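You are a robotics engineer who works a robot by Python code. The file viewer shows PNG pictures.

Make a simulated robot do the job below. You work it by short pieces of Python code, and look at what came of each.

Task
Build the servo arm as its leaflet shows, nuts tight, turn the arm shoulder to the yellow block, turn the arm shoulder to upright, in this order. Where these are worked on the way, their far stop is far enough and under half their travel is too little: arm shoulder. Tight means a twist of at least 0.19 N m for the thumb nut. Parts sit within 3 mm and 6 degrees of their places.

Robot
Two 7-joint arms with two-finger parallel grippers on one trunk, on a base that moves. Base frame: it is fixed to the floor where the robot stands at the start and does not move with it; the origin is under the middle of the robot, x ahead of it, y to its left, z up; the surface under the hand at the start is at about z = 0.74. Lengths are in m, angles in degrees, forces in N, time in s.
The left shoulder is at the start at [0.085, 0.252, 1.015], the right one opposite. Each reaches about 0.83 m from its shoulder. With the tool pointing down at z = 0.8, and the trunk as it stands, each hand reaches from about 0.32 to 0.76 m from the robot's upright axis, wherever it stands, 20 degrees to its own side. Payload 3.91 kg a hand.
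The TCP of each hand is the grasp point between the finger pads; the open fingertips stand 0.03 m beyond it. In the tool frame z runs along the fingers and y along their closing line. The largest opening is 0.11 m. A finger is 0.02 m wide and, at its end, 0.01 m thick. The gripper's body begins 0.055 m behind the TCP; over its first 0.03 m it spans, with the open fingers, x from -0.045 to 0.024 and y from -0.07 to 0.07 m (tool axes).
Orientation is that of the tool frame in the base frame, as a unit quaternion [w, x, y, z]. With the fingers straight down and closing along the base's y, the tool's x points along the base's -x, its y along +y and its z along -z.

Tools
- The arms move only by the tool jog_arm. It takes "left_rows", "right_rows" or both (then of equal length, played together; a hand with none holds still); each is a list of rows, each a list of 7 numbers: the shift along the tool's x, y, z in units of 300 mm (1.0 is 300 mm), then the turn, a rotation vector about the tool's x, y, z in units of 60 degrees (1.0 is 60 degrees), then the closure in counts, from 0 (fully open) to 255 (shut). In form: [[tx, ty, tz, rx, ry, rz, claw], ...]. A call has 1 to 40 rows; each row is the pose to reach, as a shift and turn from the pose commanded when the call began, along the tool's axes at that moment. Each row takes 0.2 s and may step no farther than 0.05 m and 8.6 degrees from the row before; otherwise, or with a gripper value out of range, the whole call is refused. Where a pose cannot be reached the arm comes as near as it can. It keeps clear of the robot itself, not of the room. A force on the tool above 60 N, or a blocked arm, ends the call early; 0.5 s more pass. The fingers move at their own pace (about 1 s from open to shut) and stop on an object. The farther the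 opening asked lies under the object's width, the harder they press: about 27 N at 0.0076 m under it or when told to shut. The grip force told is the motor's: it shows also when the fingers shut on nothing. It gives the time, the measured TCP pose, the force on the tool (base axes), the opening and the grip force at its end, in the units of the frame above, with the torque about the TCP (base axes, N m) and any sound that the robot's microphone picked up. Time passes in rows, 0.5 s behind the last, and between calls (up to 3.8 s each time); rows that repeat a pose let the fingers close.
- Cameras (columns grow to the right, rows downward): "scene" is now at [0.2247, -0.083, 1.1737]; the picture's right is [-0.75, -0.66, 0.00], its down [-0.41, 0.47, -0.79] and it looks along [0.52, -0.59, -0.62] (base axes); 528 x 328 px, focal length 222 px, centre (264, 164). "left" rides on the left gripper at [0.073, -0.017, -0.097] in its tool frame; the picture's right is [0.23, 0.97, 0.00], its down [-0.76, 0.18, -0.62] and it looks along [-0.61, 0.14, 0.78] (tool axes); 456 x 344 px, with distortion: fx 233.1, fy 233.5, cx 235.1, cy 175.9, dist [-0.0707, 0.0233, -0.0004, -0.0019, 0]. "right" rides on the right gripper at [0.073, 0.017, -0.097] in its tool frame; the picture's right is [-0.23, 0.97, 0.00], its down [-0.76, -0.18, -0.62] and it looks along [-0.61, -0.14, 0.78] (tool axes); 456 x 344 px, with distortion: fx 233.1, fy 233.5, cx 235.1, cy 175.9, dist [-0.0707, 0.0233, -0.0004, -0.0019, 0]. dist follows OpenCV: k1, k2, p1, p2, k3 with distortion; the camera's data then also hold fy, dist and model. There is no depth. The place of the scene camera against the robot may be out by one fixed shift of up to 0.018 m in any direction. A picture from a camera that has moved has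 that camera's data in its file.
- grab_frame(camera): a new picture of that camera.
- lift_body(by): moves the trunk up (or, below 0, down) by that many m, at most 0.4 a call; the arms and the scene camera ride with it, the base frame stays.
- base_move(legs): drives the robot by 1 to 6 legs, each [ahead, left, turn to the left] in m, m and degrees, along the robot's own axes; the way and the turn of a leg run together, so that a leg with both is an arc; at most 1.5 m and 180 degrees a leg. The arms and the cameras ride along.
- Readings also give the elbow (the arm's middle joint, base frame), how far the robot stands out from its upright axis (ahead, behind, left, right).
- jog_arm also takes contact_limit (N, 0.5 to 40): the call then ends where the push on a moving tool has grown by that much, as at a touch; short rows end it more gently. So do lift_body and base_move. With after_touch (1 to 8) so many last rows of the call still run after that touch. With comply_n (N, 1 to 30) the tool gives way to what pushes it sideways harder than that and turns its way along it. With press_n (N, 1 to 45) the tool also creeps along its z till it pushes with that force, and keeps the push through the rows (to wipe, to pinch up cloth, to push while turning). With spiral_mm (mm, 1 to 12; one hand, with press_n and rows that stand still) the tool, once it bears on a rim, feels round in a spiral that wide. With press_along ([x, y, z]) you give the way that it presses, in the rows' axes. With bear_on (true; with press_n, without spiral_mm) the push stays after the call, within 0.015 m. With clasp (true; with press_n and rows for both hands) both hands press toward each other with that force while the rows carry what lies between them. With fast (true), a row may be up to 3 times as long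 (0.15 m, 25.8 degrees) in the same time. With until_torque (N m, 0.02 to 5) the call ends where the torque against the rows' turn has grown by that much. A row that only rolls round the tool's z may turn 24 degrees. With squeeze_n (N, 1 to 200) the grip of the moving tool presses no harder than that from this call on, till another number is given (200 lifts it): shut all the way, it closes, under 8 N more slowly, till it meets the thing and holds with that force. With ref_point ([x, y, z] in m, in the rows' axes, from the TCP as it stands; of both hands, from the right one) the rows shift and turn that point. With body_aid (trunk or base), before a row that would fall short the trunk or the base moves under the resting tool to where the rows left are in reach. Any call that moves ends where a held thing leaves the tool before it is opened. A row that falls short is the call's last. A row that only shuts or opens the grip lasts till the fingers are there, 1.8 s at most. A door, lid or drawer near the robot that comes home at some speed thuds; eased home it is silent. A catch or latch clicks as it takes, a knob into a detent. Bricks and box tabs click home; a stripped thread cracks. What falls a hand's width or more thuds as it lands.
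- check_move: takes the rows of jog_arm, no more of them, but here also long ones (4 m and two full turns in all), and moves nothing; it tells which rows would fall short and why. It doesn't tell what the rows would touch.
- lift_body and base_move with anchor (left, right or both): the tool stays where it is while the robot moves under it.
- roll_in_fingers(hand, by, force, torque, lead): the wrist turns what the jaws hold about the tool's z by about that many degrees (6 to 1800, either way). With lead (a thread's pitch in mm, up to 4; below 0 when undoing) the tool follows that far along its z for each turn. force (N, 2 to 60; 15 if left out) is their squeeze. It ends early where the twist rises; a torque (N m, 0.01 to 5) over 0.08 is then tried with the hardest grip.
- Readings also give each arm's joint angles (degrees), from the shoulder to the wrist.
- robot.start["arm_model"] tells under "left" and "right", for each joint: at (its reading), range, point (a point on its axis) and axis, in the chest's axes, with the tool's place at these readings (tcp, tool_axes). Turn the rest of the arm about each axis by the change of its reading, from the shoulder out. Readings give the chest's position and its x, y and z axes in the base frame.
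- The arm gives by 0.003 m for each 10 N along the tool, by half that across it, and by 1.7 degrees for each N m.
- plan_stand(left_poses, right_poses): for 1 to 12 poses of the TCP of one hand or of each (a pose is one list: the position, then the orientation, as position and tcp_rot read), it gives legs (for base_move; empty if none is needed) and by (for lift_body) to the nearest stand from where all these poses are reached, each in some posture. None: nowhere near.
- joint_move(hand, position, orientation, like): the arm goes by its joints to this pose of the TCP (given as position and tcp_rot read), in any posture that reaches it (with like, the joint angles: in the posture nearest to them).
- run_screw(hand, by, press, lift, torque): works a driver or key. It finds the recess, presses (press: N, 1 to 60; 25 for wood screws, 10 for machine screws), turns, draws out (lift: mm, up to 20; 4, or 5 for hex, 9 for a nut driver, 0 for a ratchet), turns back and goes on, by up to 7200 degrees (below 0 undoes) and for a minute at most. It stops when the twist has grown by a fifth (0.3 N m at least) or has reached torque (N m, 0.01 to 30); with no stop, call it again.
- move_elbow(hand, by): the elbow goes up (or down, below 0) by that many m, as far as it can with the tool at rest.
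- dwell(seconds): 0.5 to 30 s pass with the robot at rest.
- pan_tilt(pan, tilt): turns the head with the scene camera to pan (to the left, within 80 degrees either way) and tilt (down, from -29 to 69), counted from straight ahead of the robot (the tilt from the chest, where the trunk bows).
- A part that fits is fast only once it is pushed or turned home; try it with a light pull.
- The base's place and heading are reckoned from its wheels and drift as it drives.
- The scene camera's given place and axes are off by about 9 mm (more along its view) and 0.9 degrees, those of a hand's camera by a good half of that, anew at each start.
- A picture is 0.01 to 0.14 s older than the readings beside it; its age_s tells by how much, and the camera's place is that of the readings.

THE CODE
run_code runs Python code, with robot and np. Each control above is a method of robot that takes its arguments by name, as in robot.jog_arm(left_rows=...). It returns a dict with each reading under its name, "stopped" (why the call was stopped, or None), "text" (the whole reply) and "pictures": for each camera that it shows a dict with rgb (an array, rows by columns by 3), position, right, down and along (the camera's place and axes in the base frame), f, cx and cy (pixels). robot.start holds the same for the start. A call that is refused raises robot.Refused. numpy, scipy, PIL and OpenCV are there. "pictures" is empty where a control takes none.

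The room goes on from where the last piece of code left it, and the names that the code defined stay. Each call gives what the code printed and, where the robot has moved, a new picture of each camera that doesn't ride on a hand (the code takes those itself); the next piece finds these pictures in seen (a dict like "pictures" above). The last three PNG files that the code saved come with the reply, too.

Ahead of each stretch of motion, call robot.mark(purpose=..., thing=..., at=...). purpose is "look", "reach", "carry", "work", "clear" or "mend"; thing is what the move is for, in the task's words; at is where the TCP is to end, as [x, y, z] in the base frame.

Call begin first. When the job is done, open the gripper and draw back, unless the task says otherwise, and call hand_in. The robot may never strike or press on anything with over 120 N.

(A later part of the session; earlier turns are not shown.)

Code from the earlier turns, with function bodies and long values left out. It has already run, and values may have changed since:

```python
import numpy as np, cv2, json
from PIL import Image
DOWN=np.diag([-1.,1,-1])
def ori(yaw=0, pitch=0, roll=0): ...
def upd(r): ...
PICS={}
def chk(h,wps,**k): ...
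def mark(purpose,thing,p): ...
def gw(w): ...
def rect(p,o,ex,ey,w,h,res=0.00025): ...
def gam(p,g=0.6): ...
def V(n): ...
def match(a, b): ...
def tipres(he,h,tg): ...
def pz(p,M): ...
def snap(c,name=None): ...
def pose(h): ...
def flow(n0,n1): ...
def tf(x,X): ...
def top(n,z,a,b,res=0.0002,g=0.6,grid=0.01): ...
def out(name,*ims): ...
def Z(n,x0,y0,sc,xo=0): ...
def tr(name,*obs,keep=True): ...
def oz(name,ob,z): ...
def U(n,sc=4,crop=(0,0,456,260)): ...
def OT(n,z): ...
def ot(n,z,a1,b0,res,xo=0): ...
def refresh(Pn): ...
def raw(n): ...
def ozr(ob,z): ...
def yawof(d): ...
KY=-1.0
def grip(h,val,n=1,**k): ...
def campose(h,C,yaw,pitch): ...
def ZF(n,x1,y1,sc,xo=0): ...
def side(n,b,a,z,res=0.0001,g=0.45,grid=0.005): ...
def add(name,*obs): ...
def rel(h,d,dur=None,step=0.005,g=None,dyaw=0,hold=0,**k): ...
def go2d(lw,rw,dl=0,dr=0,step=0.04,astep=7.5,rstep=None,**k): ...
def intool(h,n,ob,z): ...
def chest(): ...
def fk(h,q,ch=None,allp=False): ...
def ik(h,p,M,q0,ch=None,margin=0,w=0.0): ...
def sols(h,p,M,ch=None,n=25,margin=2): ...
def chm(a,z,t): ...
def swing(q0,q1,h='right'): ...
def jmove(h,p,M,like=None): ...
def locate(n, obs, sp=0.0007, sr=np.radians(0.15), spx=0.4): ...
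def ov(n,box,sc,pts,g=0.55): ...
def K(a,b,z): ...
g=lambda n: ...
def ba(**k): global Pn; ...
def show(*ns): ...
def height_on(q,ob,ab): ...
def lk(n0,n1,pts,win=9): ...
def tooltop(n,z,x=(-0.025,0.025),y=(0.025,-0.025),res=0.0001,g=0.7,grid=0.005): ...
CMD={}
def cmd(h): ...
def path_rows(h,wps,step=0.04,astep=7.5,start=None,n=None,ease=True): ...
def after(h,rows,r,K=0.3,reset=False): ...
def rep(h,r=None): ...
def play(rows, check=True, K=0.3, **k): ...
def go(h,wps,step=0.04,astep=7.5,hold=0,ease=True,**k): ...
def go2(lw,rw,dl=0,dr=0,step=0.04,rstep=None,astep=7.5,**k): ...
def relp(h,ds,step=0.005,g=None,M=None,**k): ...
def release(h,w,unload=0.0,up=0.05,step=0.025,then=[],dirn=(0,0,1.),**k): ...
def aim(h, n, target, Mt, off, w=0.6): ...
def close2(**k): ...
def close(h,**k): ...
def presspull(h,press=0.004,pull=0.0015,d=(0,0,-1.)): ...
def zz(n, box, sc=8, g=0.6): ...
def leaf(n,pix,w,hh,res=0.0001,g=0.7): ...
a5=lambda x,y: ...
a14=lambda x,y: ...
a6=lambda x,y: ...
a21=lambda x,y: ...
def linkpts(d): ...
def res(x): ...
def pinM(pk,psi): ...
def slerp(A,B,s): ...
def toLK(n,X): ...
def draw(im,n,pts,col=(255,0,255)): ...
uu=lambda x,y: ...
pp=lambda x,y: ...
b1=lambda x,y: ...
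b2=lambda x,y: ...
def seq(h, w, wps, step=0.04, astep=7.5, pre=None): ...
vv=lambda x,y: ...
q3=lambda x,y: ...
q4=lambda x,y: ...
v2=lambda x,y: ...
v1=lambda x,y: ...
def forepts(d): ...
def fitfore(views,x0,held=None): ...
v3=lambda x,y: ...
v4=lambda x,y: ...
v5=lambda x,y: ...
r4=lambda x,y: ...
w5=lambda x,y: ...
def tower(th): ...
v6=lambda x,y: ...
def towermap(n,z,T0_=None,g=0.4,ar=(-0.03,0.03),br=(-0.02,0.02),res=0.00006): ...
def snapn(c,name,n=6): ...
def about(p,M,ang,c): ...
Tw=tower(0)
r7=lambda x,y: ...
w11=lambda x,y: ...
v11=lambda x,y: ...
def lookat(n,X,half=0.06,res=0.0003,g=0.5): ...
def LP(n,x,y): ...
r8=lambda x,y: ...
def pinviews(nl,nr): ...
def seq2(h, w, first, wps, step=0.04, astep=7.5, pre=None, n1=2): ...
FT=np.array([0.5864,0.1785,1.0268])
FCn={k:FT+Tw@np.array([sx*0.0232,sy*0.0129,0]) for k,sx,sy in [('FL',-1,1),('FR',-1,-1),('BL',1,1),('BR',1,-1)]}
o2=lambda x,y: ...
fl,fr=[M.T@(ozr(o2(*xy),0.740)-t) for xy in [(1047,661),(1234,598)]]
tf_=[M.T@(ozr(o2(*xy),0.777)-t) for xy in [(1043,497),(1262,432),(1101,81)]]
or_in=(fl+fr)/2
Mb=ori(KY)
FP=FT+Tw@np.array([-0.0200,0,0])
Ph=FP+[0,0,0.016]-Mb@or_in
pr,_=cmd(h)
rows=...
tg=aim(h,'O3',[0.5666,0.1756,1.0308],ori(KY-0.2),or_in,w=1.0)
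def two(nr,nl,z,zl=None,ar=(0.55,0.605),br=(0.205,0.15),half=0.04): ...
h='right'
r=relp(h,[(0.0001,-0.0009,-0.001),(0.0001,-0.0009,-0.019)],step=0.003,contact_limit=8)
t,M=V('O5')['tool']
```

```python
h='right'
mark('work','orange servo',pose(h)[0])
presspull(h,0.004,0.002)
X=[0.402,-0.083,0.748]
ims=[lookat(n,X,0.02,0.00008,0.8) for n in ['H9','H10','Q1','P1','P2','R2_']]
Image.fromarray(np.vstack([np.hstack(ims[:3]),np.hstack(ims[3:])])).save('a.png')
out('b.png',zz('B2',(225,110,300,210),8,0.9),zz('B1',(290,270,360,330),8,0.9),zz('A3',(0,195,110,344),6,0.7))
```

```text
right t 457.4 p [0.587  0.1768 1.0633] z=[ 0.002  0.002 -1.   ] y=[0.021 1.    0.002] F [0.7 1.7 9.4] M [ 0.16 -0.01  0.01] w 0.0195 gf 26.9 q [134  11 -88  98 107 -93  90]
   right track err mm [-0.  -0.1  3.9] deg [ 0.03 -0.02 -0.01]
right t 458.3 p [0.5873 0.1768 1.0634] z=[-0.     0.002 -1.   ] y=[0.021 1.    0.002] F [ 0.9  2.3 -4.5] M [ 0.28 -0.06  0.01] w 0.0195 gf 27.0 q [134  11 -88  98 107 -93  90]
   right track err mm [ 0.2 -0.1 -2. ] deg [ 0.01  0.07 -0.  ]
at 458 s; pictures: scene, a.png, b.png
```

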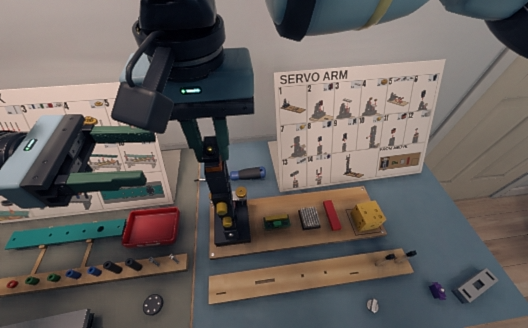

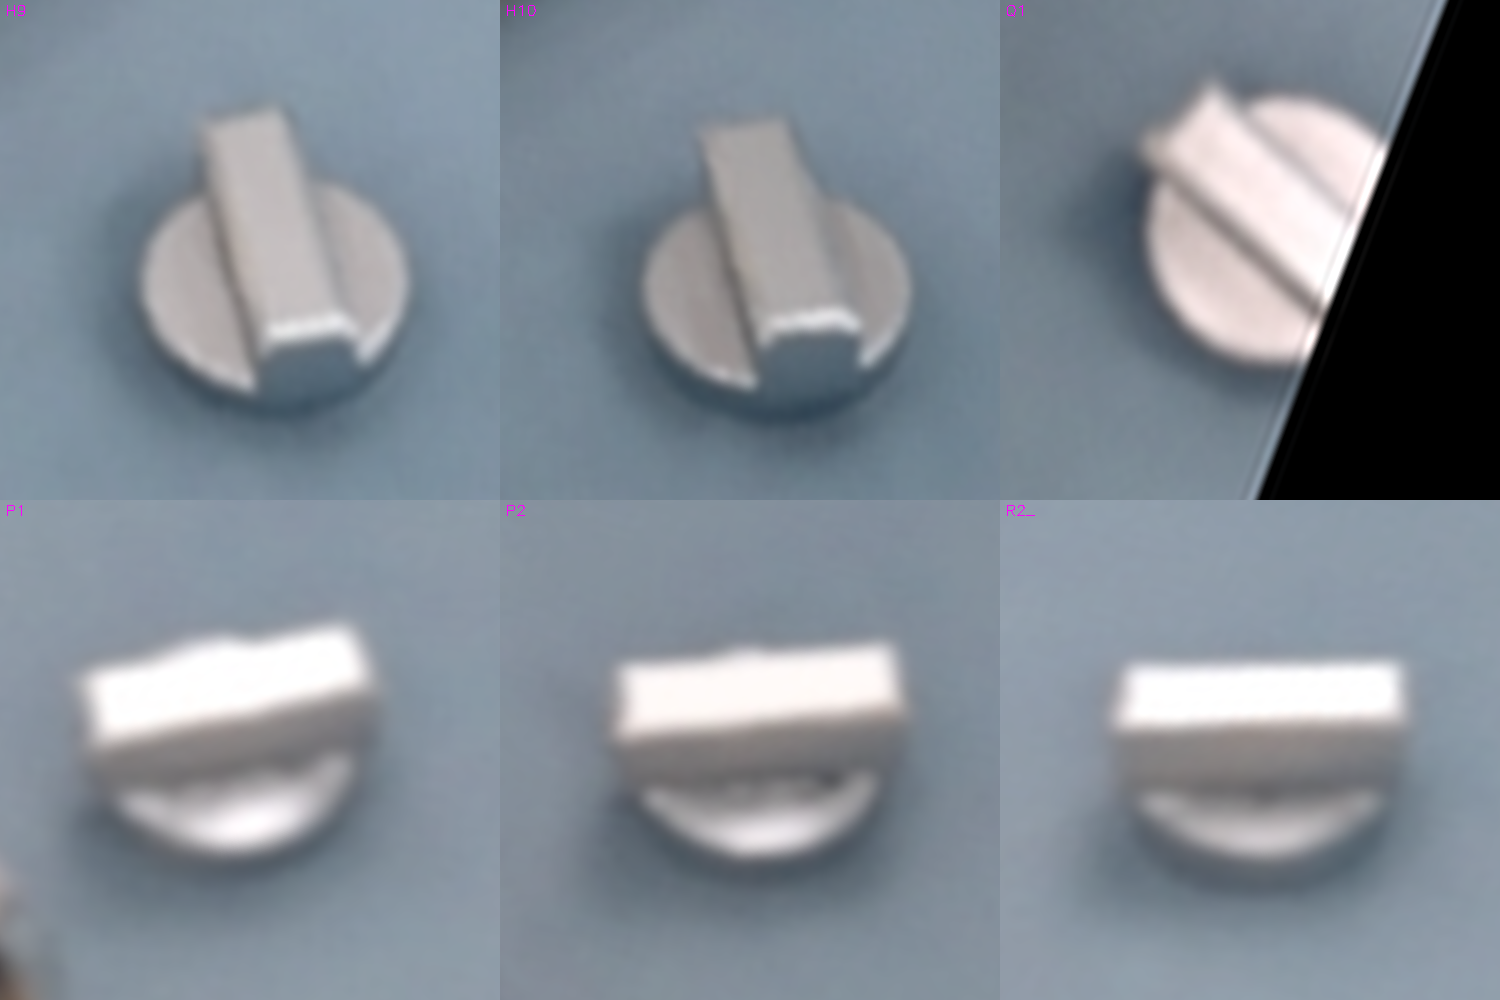

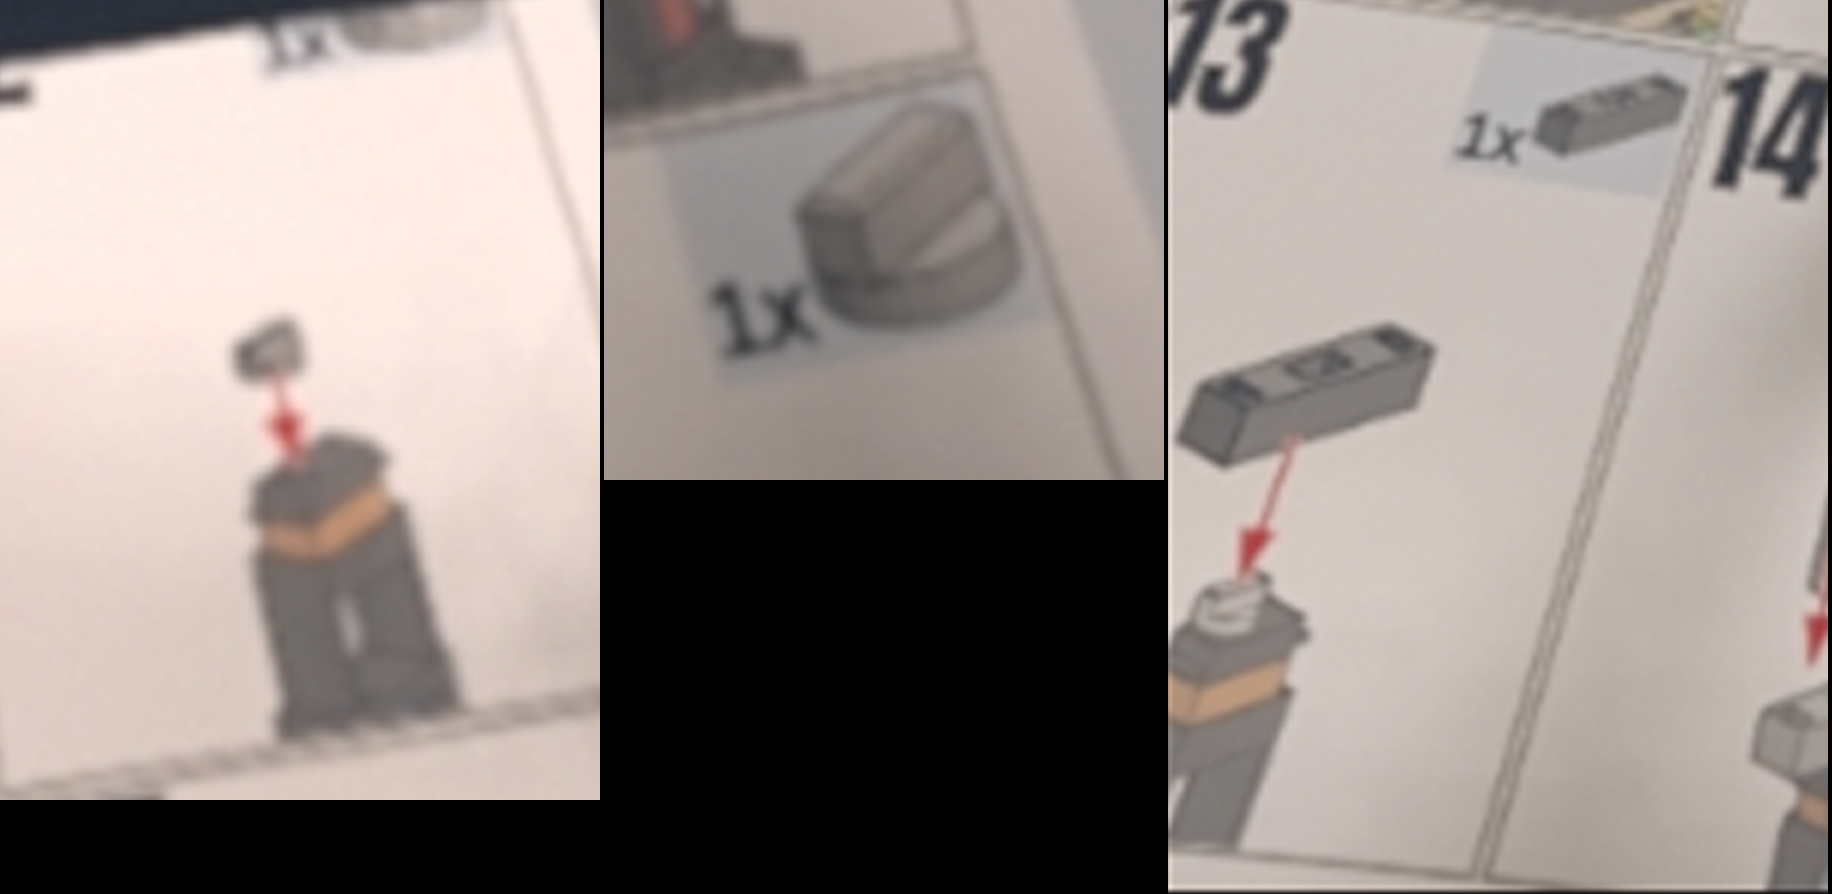

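```python
for n,xo,yo,pts in [('H9',0,0,[(240,113),(305,326)]),('H10',500,0,[(742,123),(808,318)]),('P1',0,500,[(88,708),(358,655)]),('P2',500,500,[(620,700),(896,676)]),('R2_',1000,500,[(1120,695),(1402,690)])]:
    a_,b_=[ozr(LP(n,x-xo,y-yo),0.753) for x,y in pts];d=a_-b_;print(n,((a_+b_)*500).round(1),(np.linalg.norm(d)*1e3).round(1),(np.degrees(np.arctan2(d[1],d[0]))+90)%180-90)
pr,Mr0=cmd('right')
for pit in [0,-10,-20,-30]:
    Mh=ori(-35,pit);Ph=np.array([0.401,-0.084,0.7465])-0.03*Mh[:,2]
    print(pit,end=' ');chk('right',[(pr+[0,0,0.05],None,None),([0.55,0.03,1.05],ori(-10,pit/2),None),(Ph+[0.04,0.02,0.10],Mh,None),(Ph-0.04*Mh[:,2],Mh,None),(Ph,Mh,None)],step=0.049)
RP=[pz([0.401,-0.084,0.777],ori(-35)),pz([0.401,-0.084,0.82],ori(-35)),pz([0.405,-0.228,0.78],ori(0)),pz([0.405,-0.32,0.78],ori(-70)),pz([0.47,-0.13,0.84],ori(0)),pz([0.577,0.179,1.10],ori(0)),pz([0.577,0.179,1.19],ori(0))]
print(robot.plan_stand(right_poses=RP))
print(chest())
```

```text
H9 [400.5 -83.8 753. ] 21.4 -36.583668322757866
H10 [400.  -83.5 753. ] 21.3 -35.677372481326366
P1 [401.  -86.5 753. ] 22.1 -36.641694011338956
P2 [400.  -84.2 753. ] 22.0 -36.9955473329463
R2_ [400.6 -83.3 753. ] 22.3 -36.71958769330983
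0 14 rows: right hand would fall short: row 9, 10, 11, 12, 13, 14 (row 9: joint 4 at its end (1 is at the shoulder); short by 0.043 m and 5.0 degrees; the last pose is in reach with the trunk moved by 0.05 m; with body_aid the robot looks for a place from which the rows are in reach)
-10 14 rows: right hand would fall short: row 10, 11, 12, 13 (row 10: joint 4 at its end (1 is at the shoulder); short by 0.024 m and 2.0 degrees; another posture of the arm reaches the last pose; with body_aid the robot looks for a place from which the rows are in reach)
-20 14 rows: every row is in reach
-30 14 rows: every row is in reach
{'stopped': None, 'text': 'legs: []\nby: 0.1', 'legs': [], 'by': 0.1, 'pictures': {}}
(array([0.2123, 0.1556, 1.1407]), array([[ 0.8887, -0.0043,  0.4584],
       [ 0.0037,  1.    ,  0.0022],
       [-0.4584, -0.0003,  0.8888]]))
at 458 s; pictures: scene
```

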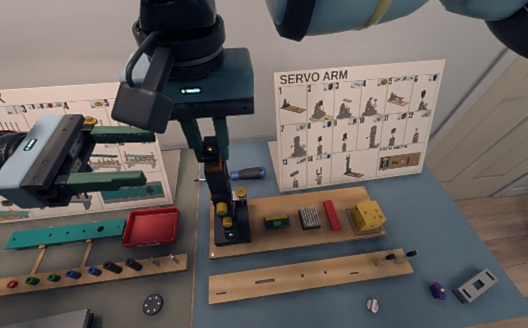

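```python
h='right'
mark('clear','orange servo',[0.587,0.177,1.11])
rows=seq2(h,0.036,[0,0,0.048],[([0.575,0.10,1.115],None,None),([0.53,-0.01,1.02],ori(-15),None),([0.50,-0.05,0.91],ori(-30),gw(0.03))],0.045,pre=[0,0,-0.0018],n1=3)
r=play({h:rows})
if r:
    mark('reach','horn',[0.4003,-0.0838,0.7775])
    r=upd(robot.lift_body(by=0.1,anchor='both'));CMD.clear();rep('left');rep('right');print(chest()[0],r['text'][-420:])
    Mh=ori(-36.5);Ph=np.array([0.4003,-0.0838,0.7775])
    chk(h,[(Ph+[0.02,0.005,0.06],Mh,None),(Ph+[0,0,0.035],Mh,None),(Ph,Mh,None),(Ph+[0.02,0,0.08],Mh,None),([0.52,0.05,1.08],ori(-10),None),([0.577,0.179,1.12],ori(KY),None),([0.577,0.179,1.09],ori(KY),None)])
```

```text
right t 462.3 p [ 0.4992 -0.0516  0.9121] z=[-0.003 -0.004 -1.   ] y=[ 0.497  0.868 -0.006] F [ 0.1  0.4 -0.3] M [-0.03 -0.01  0.01] w 0.0298 gf 0.0 q [ 121   55 -100  141   86  -84  116]
   right track err mm [-0.8 -1.6  2.1] deg [-0.25  0.2   0.17]
left t 464.5 p [0.592  0.2858 1.0461] z=[-0.023 -0.996 -0.089] y=[-1.     0.022  0.009] F [ 0.1 -0.1  0.5] M [ 0.03 -0.01  0.02] w 0.0623 gf 0.0 q [ 64  55 -71 101 -22  47 -96]
right t 464.5 p [ 0.5    -0.0519  0.9112] z=[-0.005 -0.005 -1.   ] y=[ 0.498  0.867 -0.007] F [0.1 0.3 1.3] M [ 0.01 -0.02  0.  ] w 0.0298 gf 0.0 q [  98   48 -114  125   72  -70  110]
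[0.1657 0.155  1.2468] ht_finger_force: 0.0
right_joint angles: [98.1, 48.5, -114.0, 125.2, 71.9, -70.3, 110.5]
right_elbow: [0.3684, -0.8075, 1.2168]
trunk travel left (down, up): [-0.495, 0.019]
robot x, y, heading: [0.2417, -0.2755, -14.9]
stands out: [0.486, 0.28, 0.584, 0.556]
chest position: [0.2394, -0.2735, 1.2468]
chest axes: [[0.9461, -0.2509, -0.2048], [0.2563, 0.9666, 0.0], [0.198, -0.0525, 0.9788]]
head pan, tilt: [-8.1, 52.1]
21 rows: every row is in reach
at 465 s; pictures: scene
```

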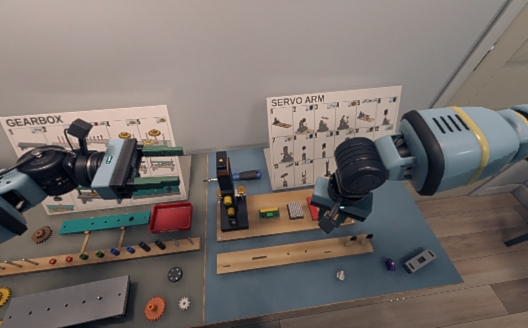

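```python
h='right'
go(h,[(Ph+[0.02,0.006,0.06],Mh,None),(Ph+[0,0,0.032],Mh,gw(0.024))],step=0.035)
snapn('right','N1',3);t,M=V('N1')['tool']
out('a.png',tooltop('N1',t[2]-0.753,(-0.025,0.025),(0.025,-0.025),0.0000625,g=0.8),cv2.resize(PICS['N1']['rgb'][::-1,::-1],None,fx=2,fy=2,interpolation=cv2.INTER_CUBIC))
```

```text
right t 466.5 p [ 0.4013 -0.084   0.8101] z=[ 0.002 -0.    -1.   ] y=[0.592 0.806 0.001] F [ 0.3  0.7 -0.9] M [-0.03 -0.03 -0.02] w 0.0242 gf 0.0 q [  81   54 -122  130   45  -64  127]
   right track err mm [ 1.  -0.2  0.6] deg [-0.03 -0.09  0.23]
at 467 s; pictures: scene, a.png
```

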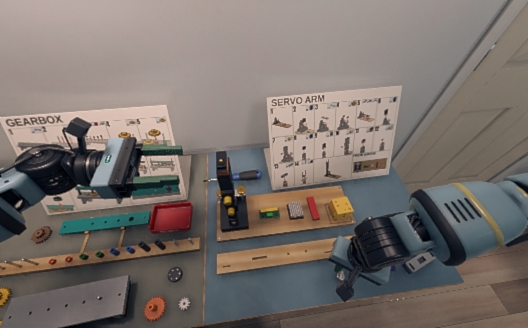

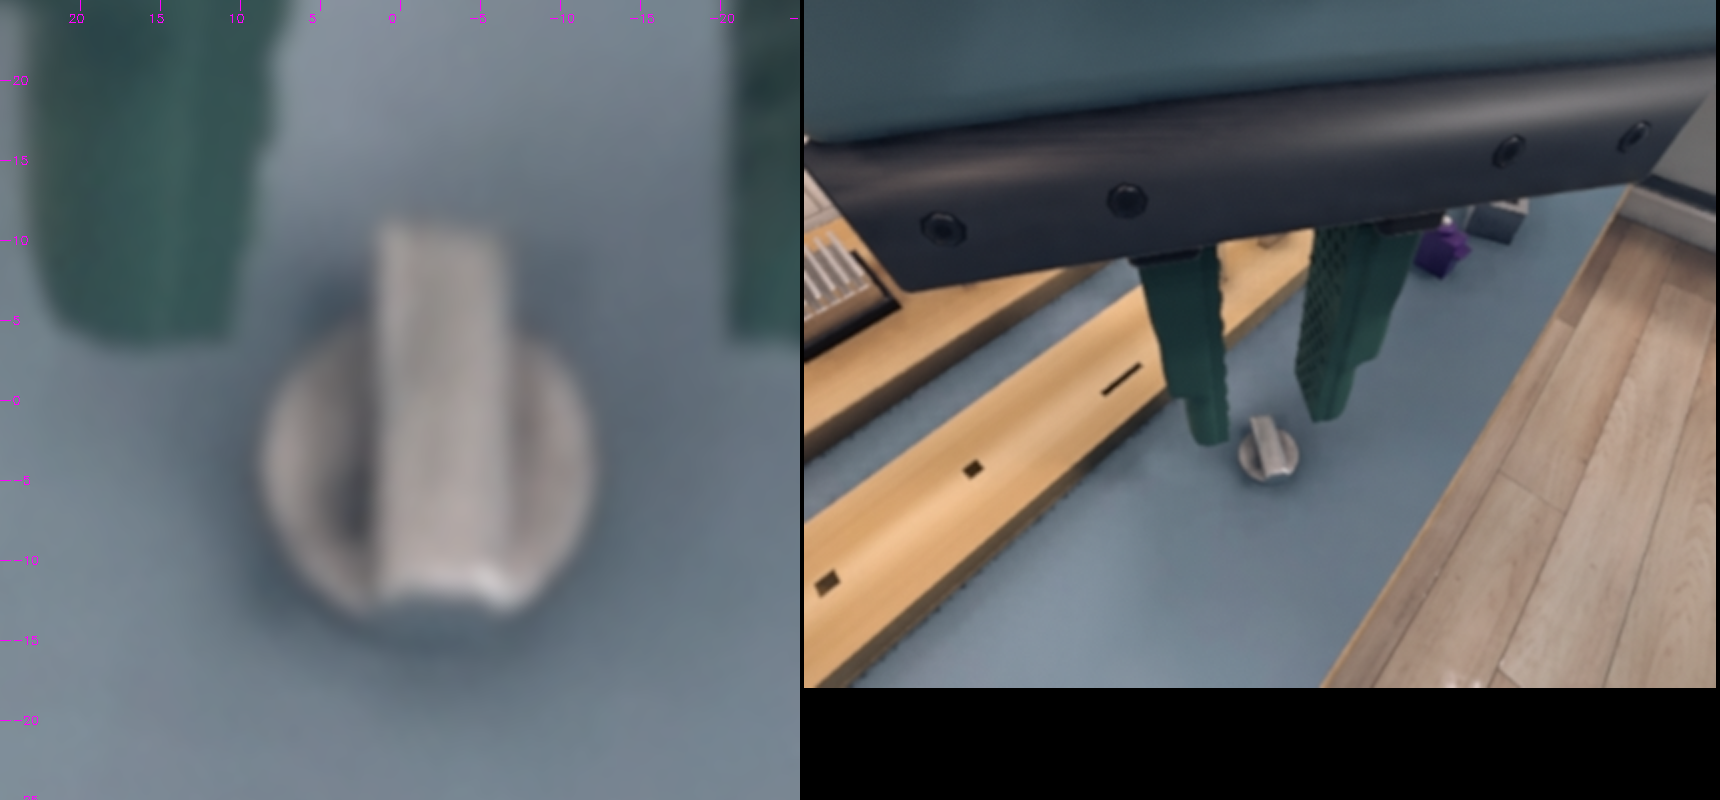

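```python
h='right'
t,M=V('N1')['tool'];c=t+(M@DOWN)@np.array([-0.0008,-0.0022,0])
tg=aim(h,'N1',[c[0],c[1],0.7778],ori(-36.3),[0,0,0])
go(h,[(tg+[0,0,0.015],ori(-36.3),gw(0.021)),(tg,None,gw(0.019))],step=0.009,contact_limit=3)
snapn('right','N2',3);t,M=V('N2')['tool']
out('a.png',tooltop('N2',t[2]-0.753,(-0.025,0.025),(0.025,-0.025),0.0000625,g=0.8))
```

```text
right t 468.4 p [ 0.398  -0.0843  0.778 ] z=[-0.002 -0.001 -1.   ] y=[ 0.592  0.806 -0.002] F [ 0.2 -0.   0.7] M [ 0.01 -0.03 -0.05] w 0.0191 gf 0.0 q [  78   52 -123  125   42  -61  128]
   right track err mm [-1.4  1.   0.2] deg [-0.08  0.1  -0.03]
at 468 s; pictures: scene, a.png
```

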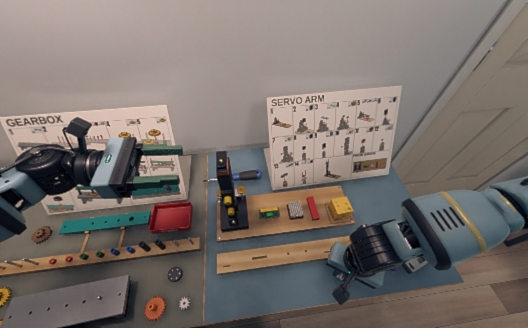

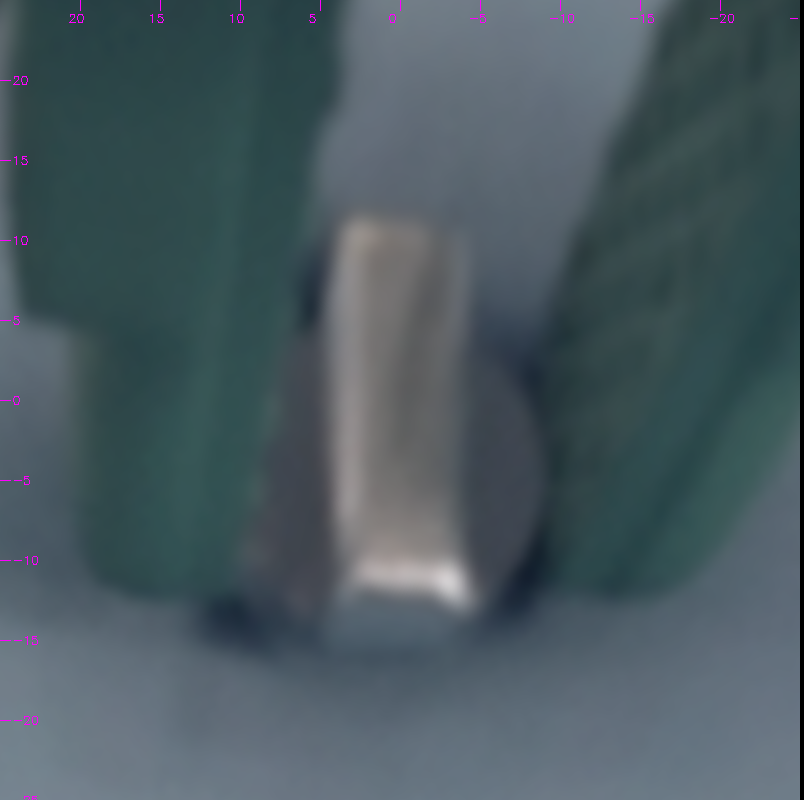

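```python
h='right'
close(h);snapn('right','N3',3)
im0=tooltop('N3',0.025,(-0.025,0.025),(0.025,-0.025),0.0000625,g=0.7)
pr,_=cmd(h);Mb=ori(KY);Ph=np.array([0.5765,0.1775,1.116])
mark('carry','horn',Ph-[0,0,0.021])
rows=seq2(h,None,[0,0,0.03],[(pr+[0.03,0.02,0.13],ori(-30),None),([0.52,0.05,1.08],ori(-10),None),(Ph+[-0.008,-0.04,0.012],Mb,None),(Ph+[0,-0.005,0.005],Mb,None),(Ph,Mb,None)],0.042)
r=play({h:rows})
if r:
    snapn('right','N4',3);snapn('left','W5',3)
    out('a.png',im0,tooltop('N4',0.025,(-0.025,0.025),(0.025,-0.025),0.0000625,g=0.7))
    out('b.png',top('N4',1.054,(0.55,0.605),(0.205,0.15),0.0000625,g=0.45,grid=0.005),lookat('W5',[0.586,0.179,1.06],0.04,0.04/440,0.45))
    print(V('N4')['position'],V('W5')['position'])
```

```text
right t 469.0 p [ 0.398  -0.0842  0.7781] z=[-0.002 -0.002 -1.   ] y=[ 0.592  0.806 -0.002] F [ 0.1 -0.2  0.3] M [ 0.   -0.01 -0.02] w 0.007 gf 27.1 q [  78   52 -123  125   42  -61  128]
   right track err mm [-1.   0.8  0.2] deg [-0.07  0.08 -0.01]
right t 472.7 p [0.578  0.1763 1.1175] z=[ 0.005 -0.003 -1.   ] y=[ 0.017  1.    -0.003] F [ 0.1 -0.2  0.4] M [-0.02  0.01 -0.01] w 0.007 gf 27.1 q [115  10 -94  94 103 -87  84]
   right track err mm [ 1.5 -1.2  1.5] deg [-0.18 -0.29  0.01]
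[0.5074 0.1993 1.2107] [0.6127 0.3794 1.1304]
at 473 s; pictures: scene, a.png, b.png
```

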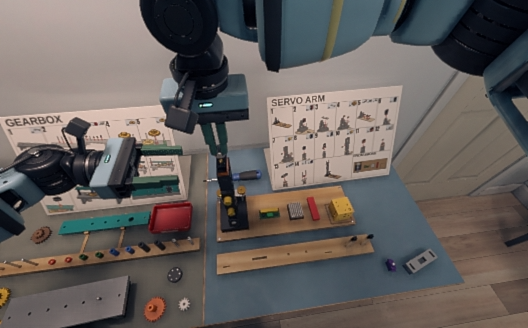

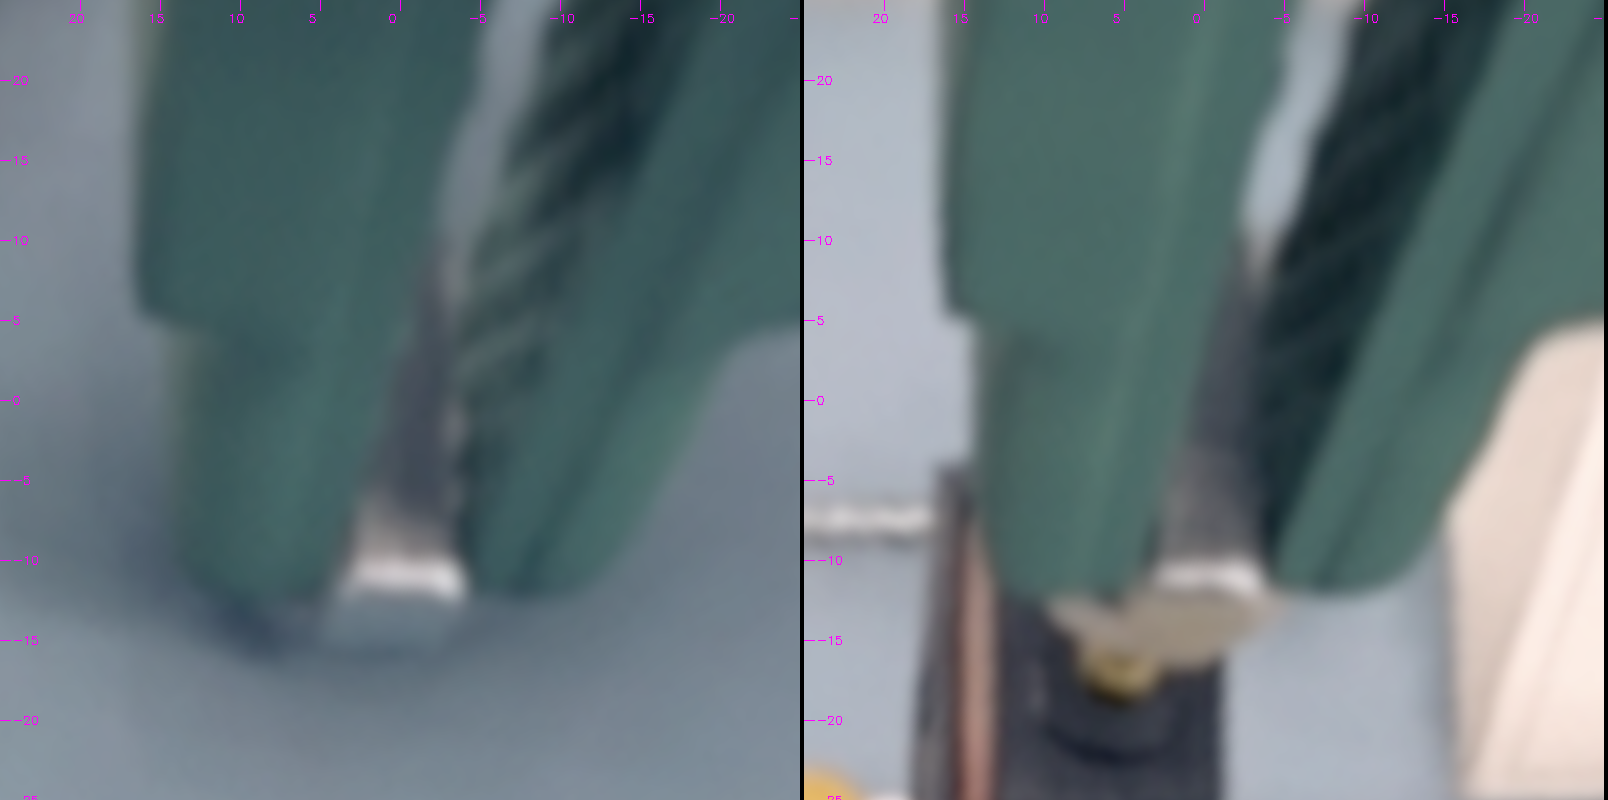

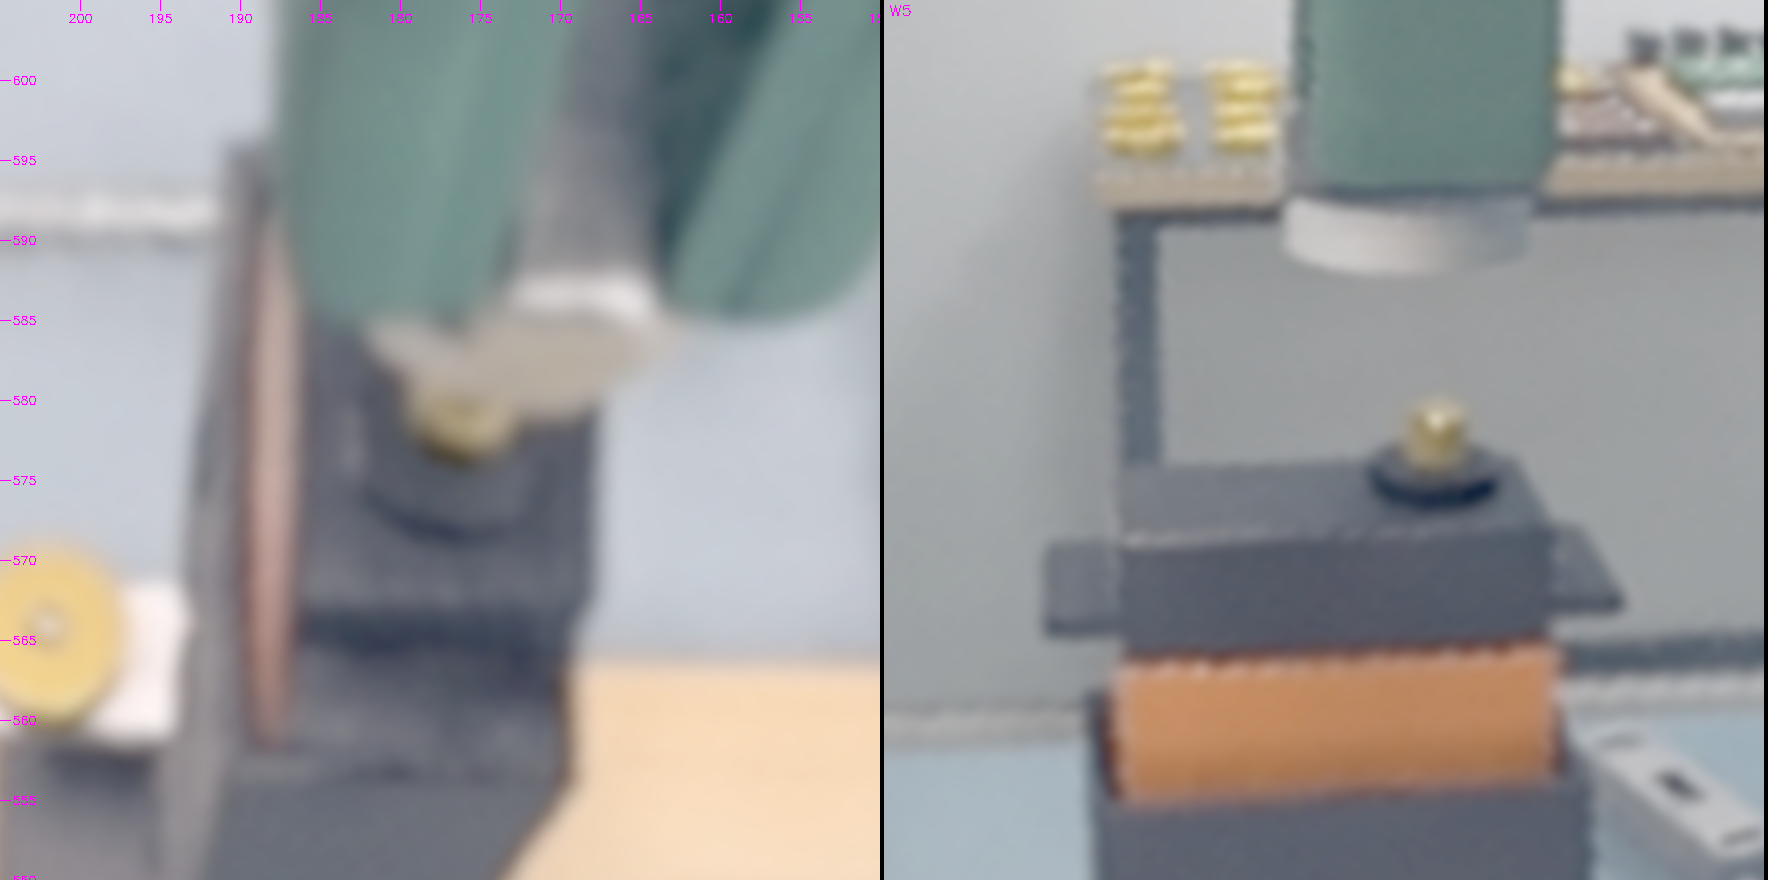

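```python
h='right'
t,M=V('N4')['tool']
tg=aim(h,'N4',t+[-0.0025,0.0011,-0.0128],ori(KY),[0,0,0],w=1.0)
go(h,[(tg+[0,0,0.005],ori(KY),None),(tg,None,None)],step=0.007,contact_limit=4)
snapn('right','N5',3);snapn('left','W6',3)
def sideL(n,b,a0,a1,z0,z1,res=0.0000625,g=0.45):
    im=rect(gam(V(n),g),np.array([a1,b,z1]),np.array([-1.,0,0]),np.array([0,0,-1.]),a1-a0,z1-z0,res).copy()
    for zz_ in np.arange(np.ceil(z0/0.005)*0.005,z1,0.005):
        y=int(round((z1-zz_)/res));cv2.line(im,(0,y),(10,y),(255,0,255),1);cv2.putText(im,'%d'%round(zz_*1e3),(12,y+4),0,0.4,(255,0,255),1)
    for aa in np.arange(np.ceil(a0/0.005)*0.005,a1,0.005):
        x=int(round((a1-aa)/res));cv2.line(im,(x,0),(x,10),(255,0,255),1);cv2.putText(im,'%d'%round(aa*1e3),(x-12,22),0,0.4,(255,0,255),1)
    return im
out('a.png',top('N5',1.054,(0.55,0.605),(0.205,0.15),0.0000625,g=0.45,grid=0.005),sideL('W6',0.1775,0.555,0.61,1.035,1.09))
t,M=V('N5')['tool'];print((t+M@np.array([0,-0.0003,0.038]))*1e3,V('N5')['position'])
```

```text
right t 473.6 p [0.5739 0.1781 1.1045] z=[-0.004 -0.002 -1.   ] y=[ 0.018  1.    -0.002] F [ 0.5 -1.   0.3] M [0.   0.02 0.  ] w 0.007 gf 26.9 q [114  10 -95  94 102 -86  85]
   right track err mm [-1.6  0.7 -0.2] deg [-0.09  0.26 -0.04]
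[ 573.6923  177.7783 1066.506 ] [0.5042 0.201  1.1983]
at 474 s; pictures: scene, a.png
```

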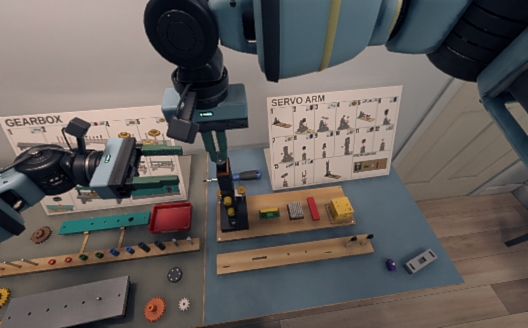

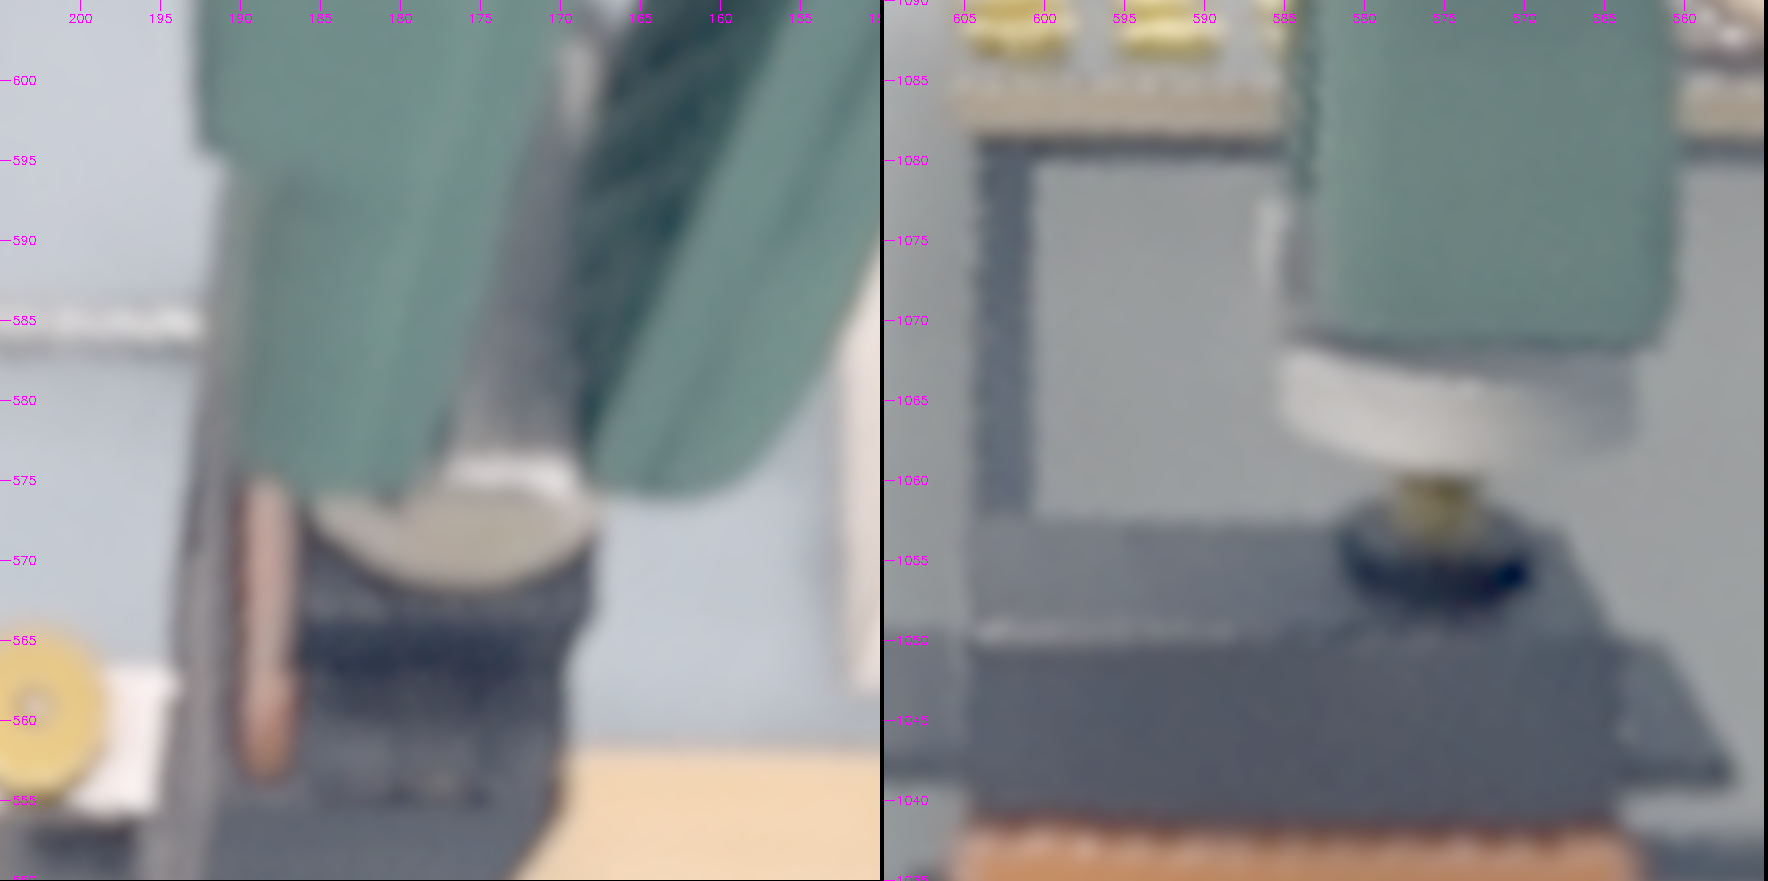

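```python
h='right'
r=relp(h,[(0.0012,-0.0005,-0.0008),(0.0012,-0.0005,-0.012)],step=0.002,contact_limit=7)
snapn('right','N6',2);snapn('left','W7',3)
out('a.png',top('N6',1.054,(0.55,0.605),(0.205,0.15),0.0000625,g=0.45,grid=0.005),sideL('W7',0.1775,0.555,0.61,1.035,1.09))
t,M=V('N6')['tool'];print((t+M@np.array([0,-0.0003,0.038]))*1e3)
```

```text
right t 475.7 p [0.5739 0.177  1.0973] z=[-0.004 -0.002 -1.   ] y=[ 0.018  1.    -0.002] F [ 0.1 -0.2  0.4] M [-0.02 -0.01 -0.01] w 0.007 gf 26.9 q [113  10 -95  95 101 -86  85]
    ['heard: snap', "stopped in row 7 (right hand): the force on the tool changed by as much as was asked; the commanded pose now lies on the row's line, as far along as the tool got"]
[ 573.7239  176.6555 1059.3493]
at 476 s; pictures: scene, a.png
```

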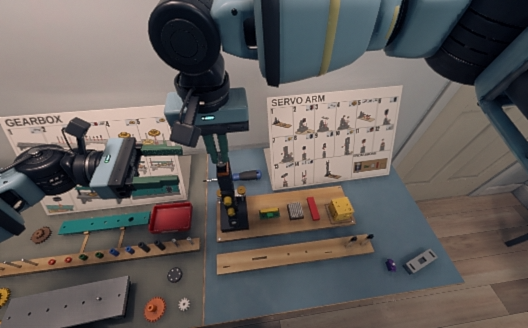

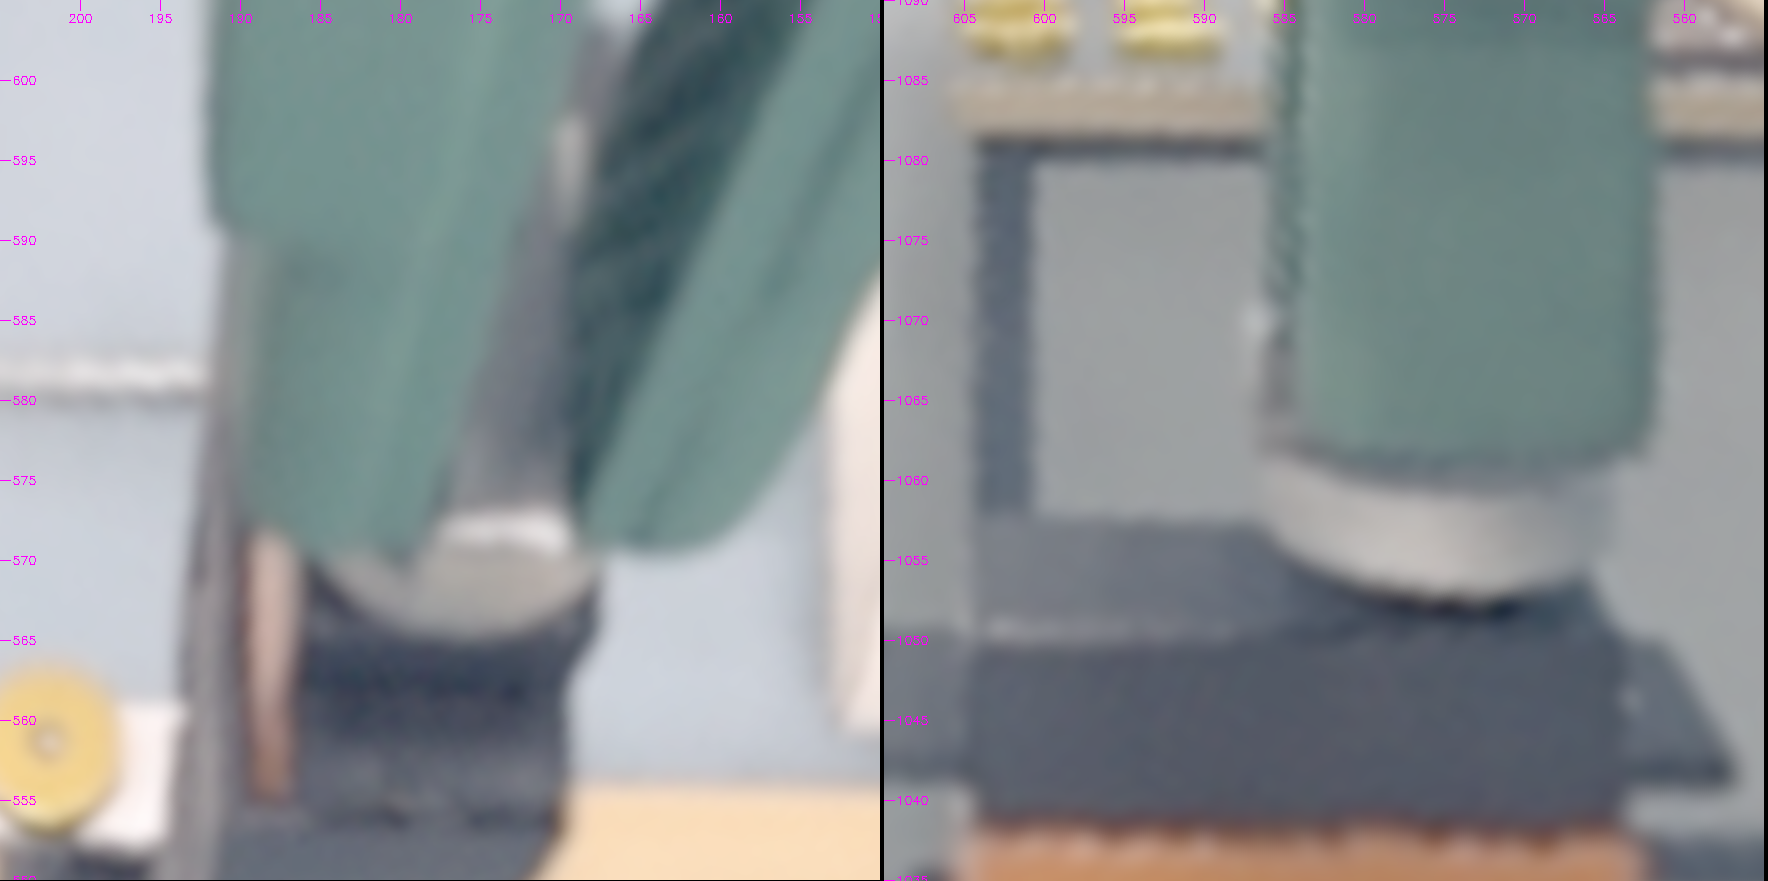

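```python
h='right'
mark('work','horn',pose(h)[0])
presspull(h,0.004,0.002)
out('a.png',*[top(n,0.76,(0.36,0.45),(-0.20,-0.38),0.0003,g=0.6) for n in ['D2','D3','R2']])
out('b.png',leaf('B2',(168,292),0.05,0.07,0.00008,0.6),leaf('A3',(382,305),0.05,0.07,0.00008,0.6),leaf('A3',(120,280),0.045,0.07,0.00008,0.6))
```

```text
right t 476.5 p [0.5739 0.1772 1.0973] z=[-0.003 -0.001 -1.   ] y=[ 0.018  1.    -0.001] F [ 0.2 -0.3  9.4] M [-0.03 -0.04  0.02] w 0.007 gf 27.2 q [113  10 -95  95 101 -86  85]
   right track err mm [-0.   0.2  4. ] deg [ 0.07 -0.06 -0.03]
right t 477.4 p [0.5742 0.177  1.0974] z=[-0.005 -0.002 -1.   ] y=[ 0.018  1.    -0.002] F [-0.  -0.3 -4.3] M [-0.02 -0.04 -0.02] w 0.007 gf 26.9 q [113  10 -95  95 101 -86  85]
   right track err mm [ 0.3 -0.  -2. ] deg [-0.01  0.08  0.  ]
at 477 s; pictures: scene, a.png, b.png
```

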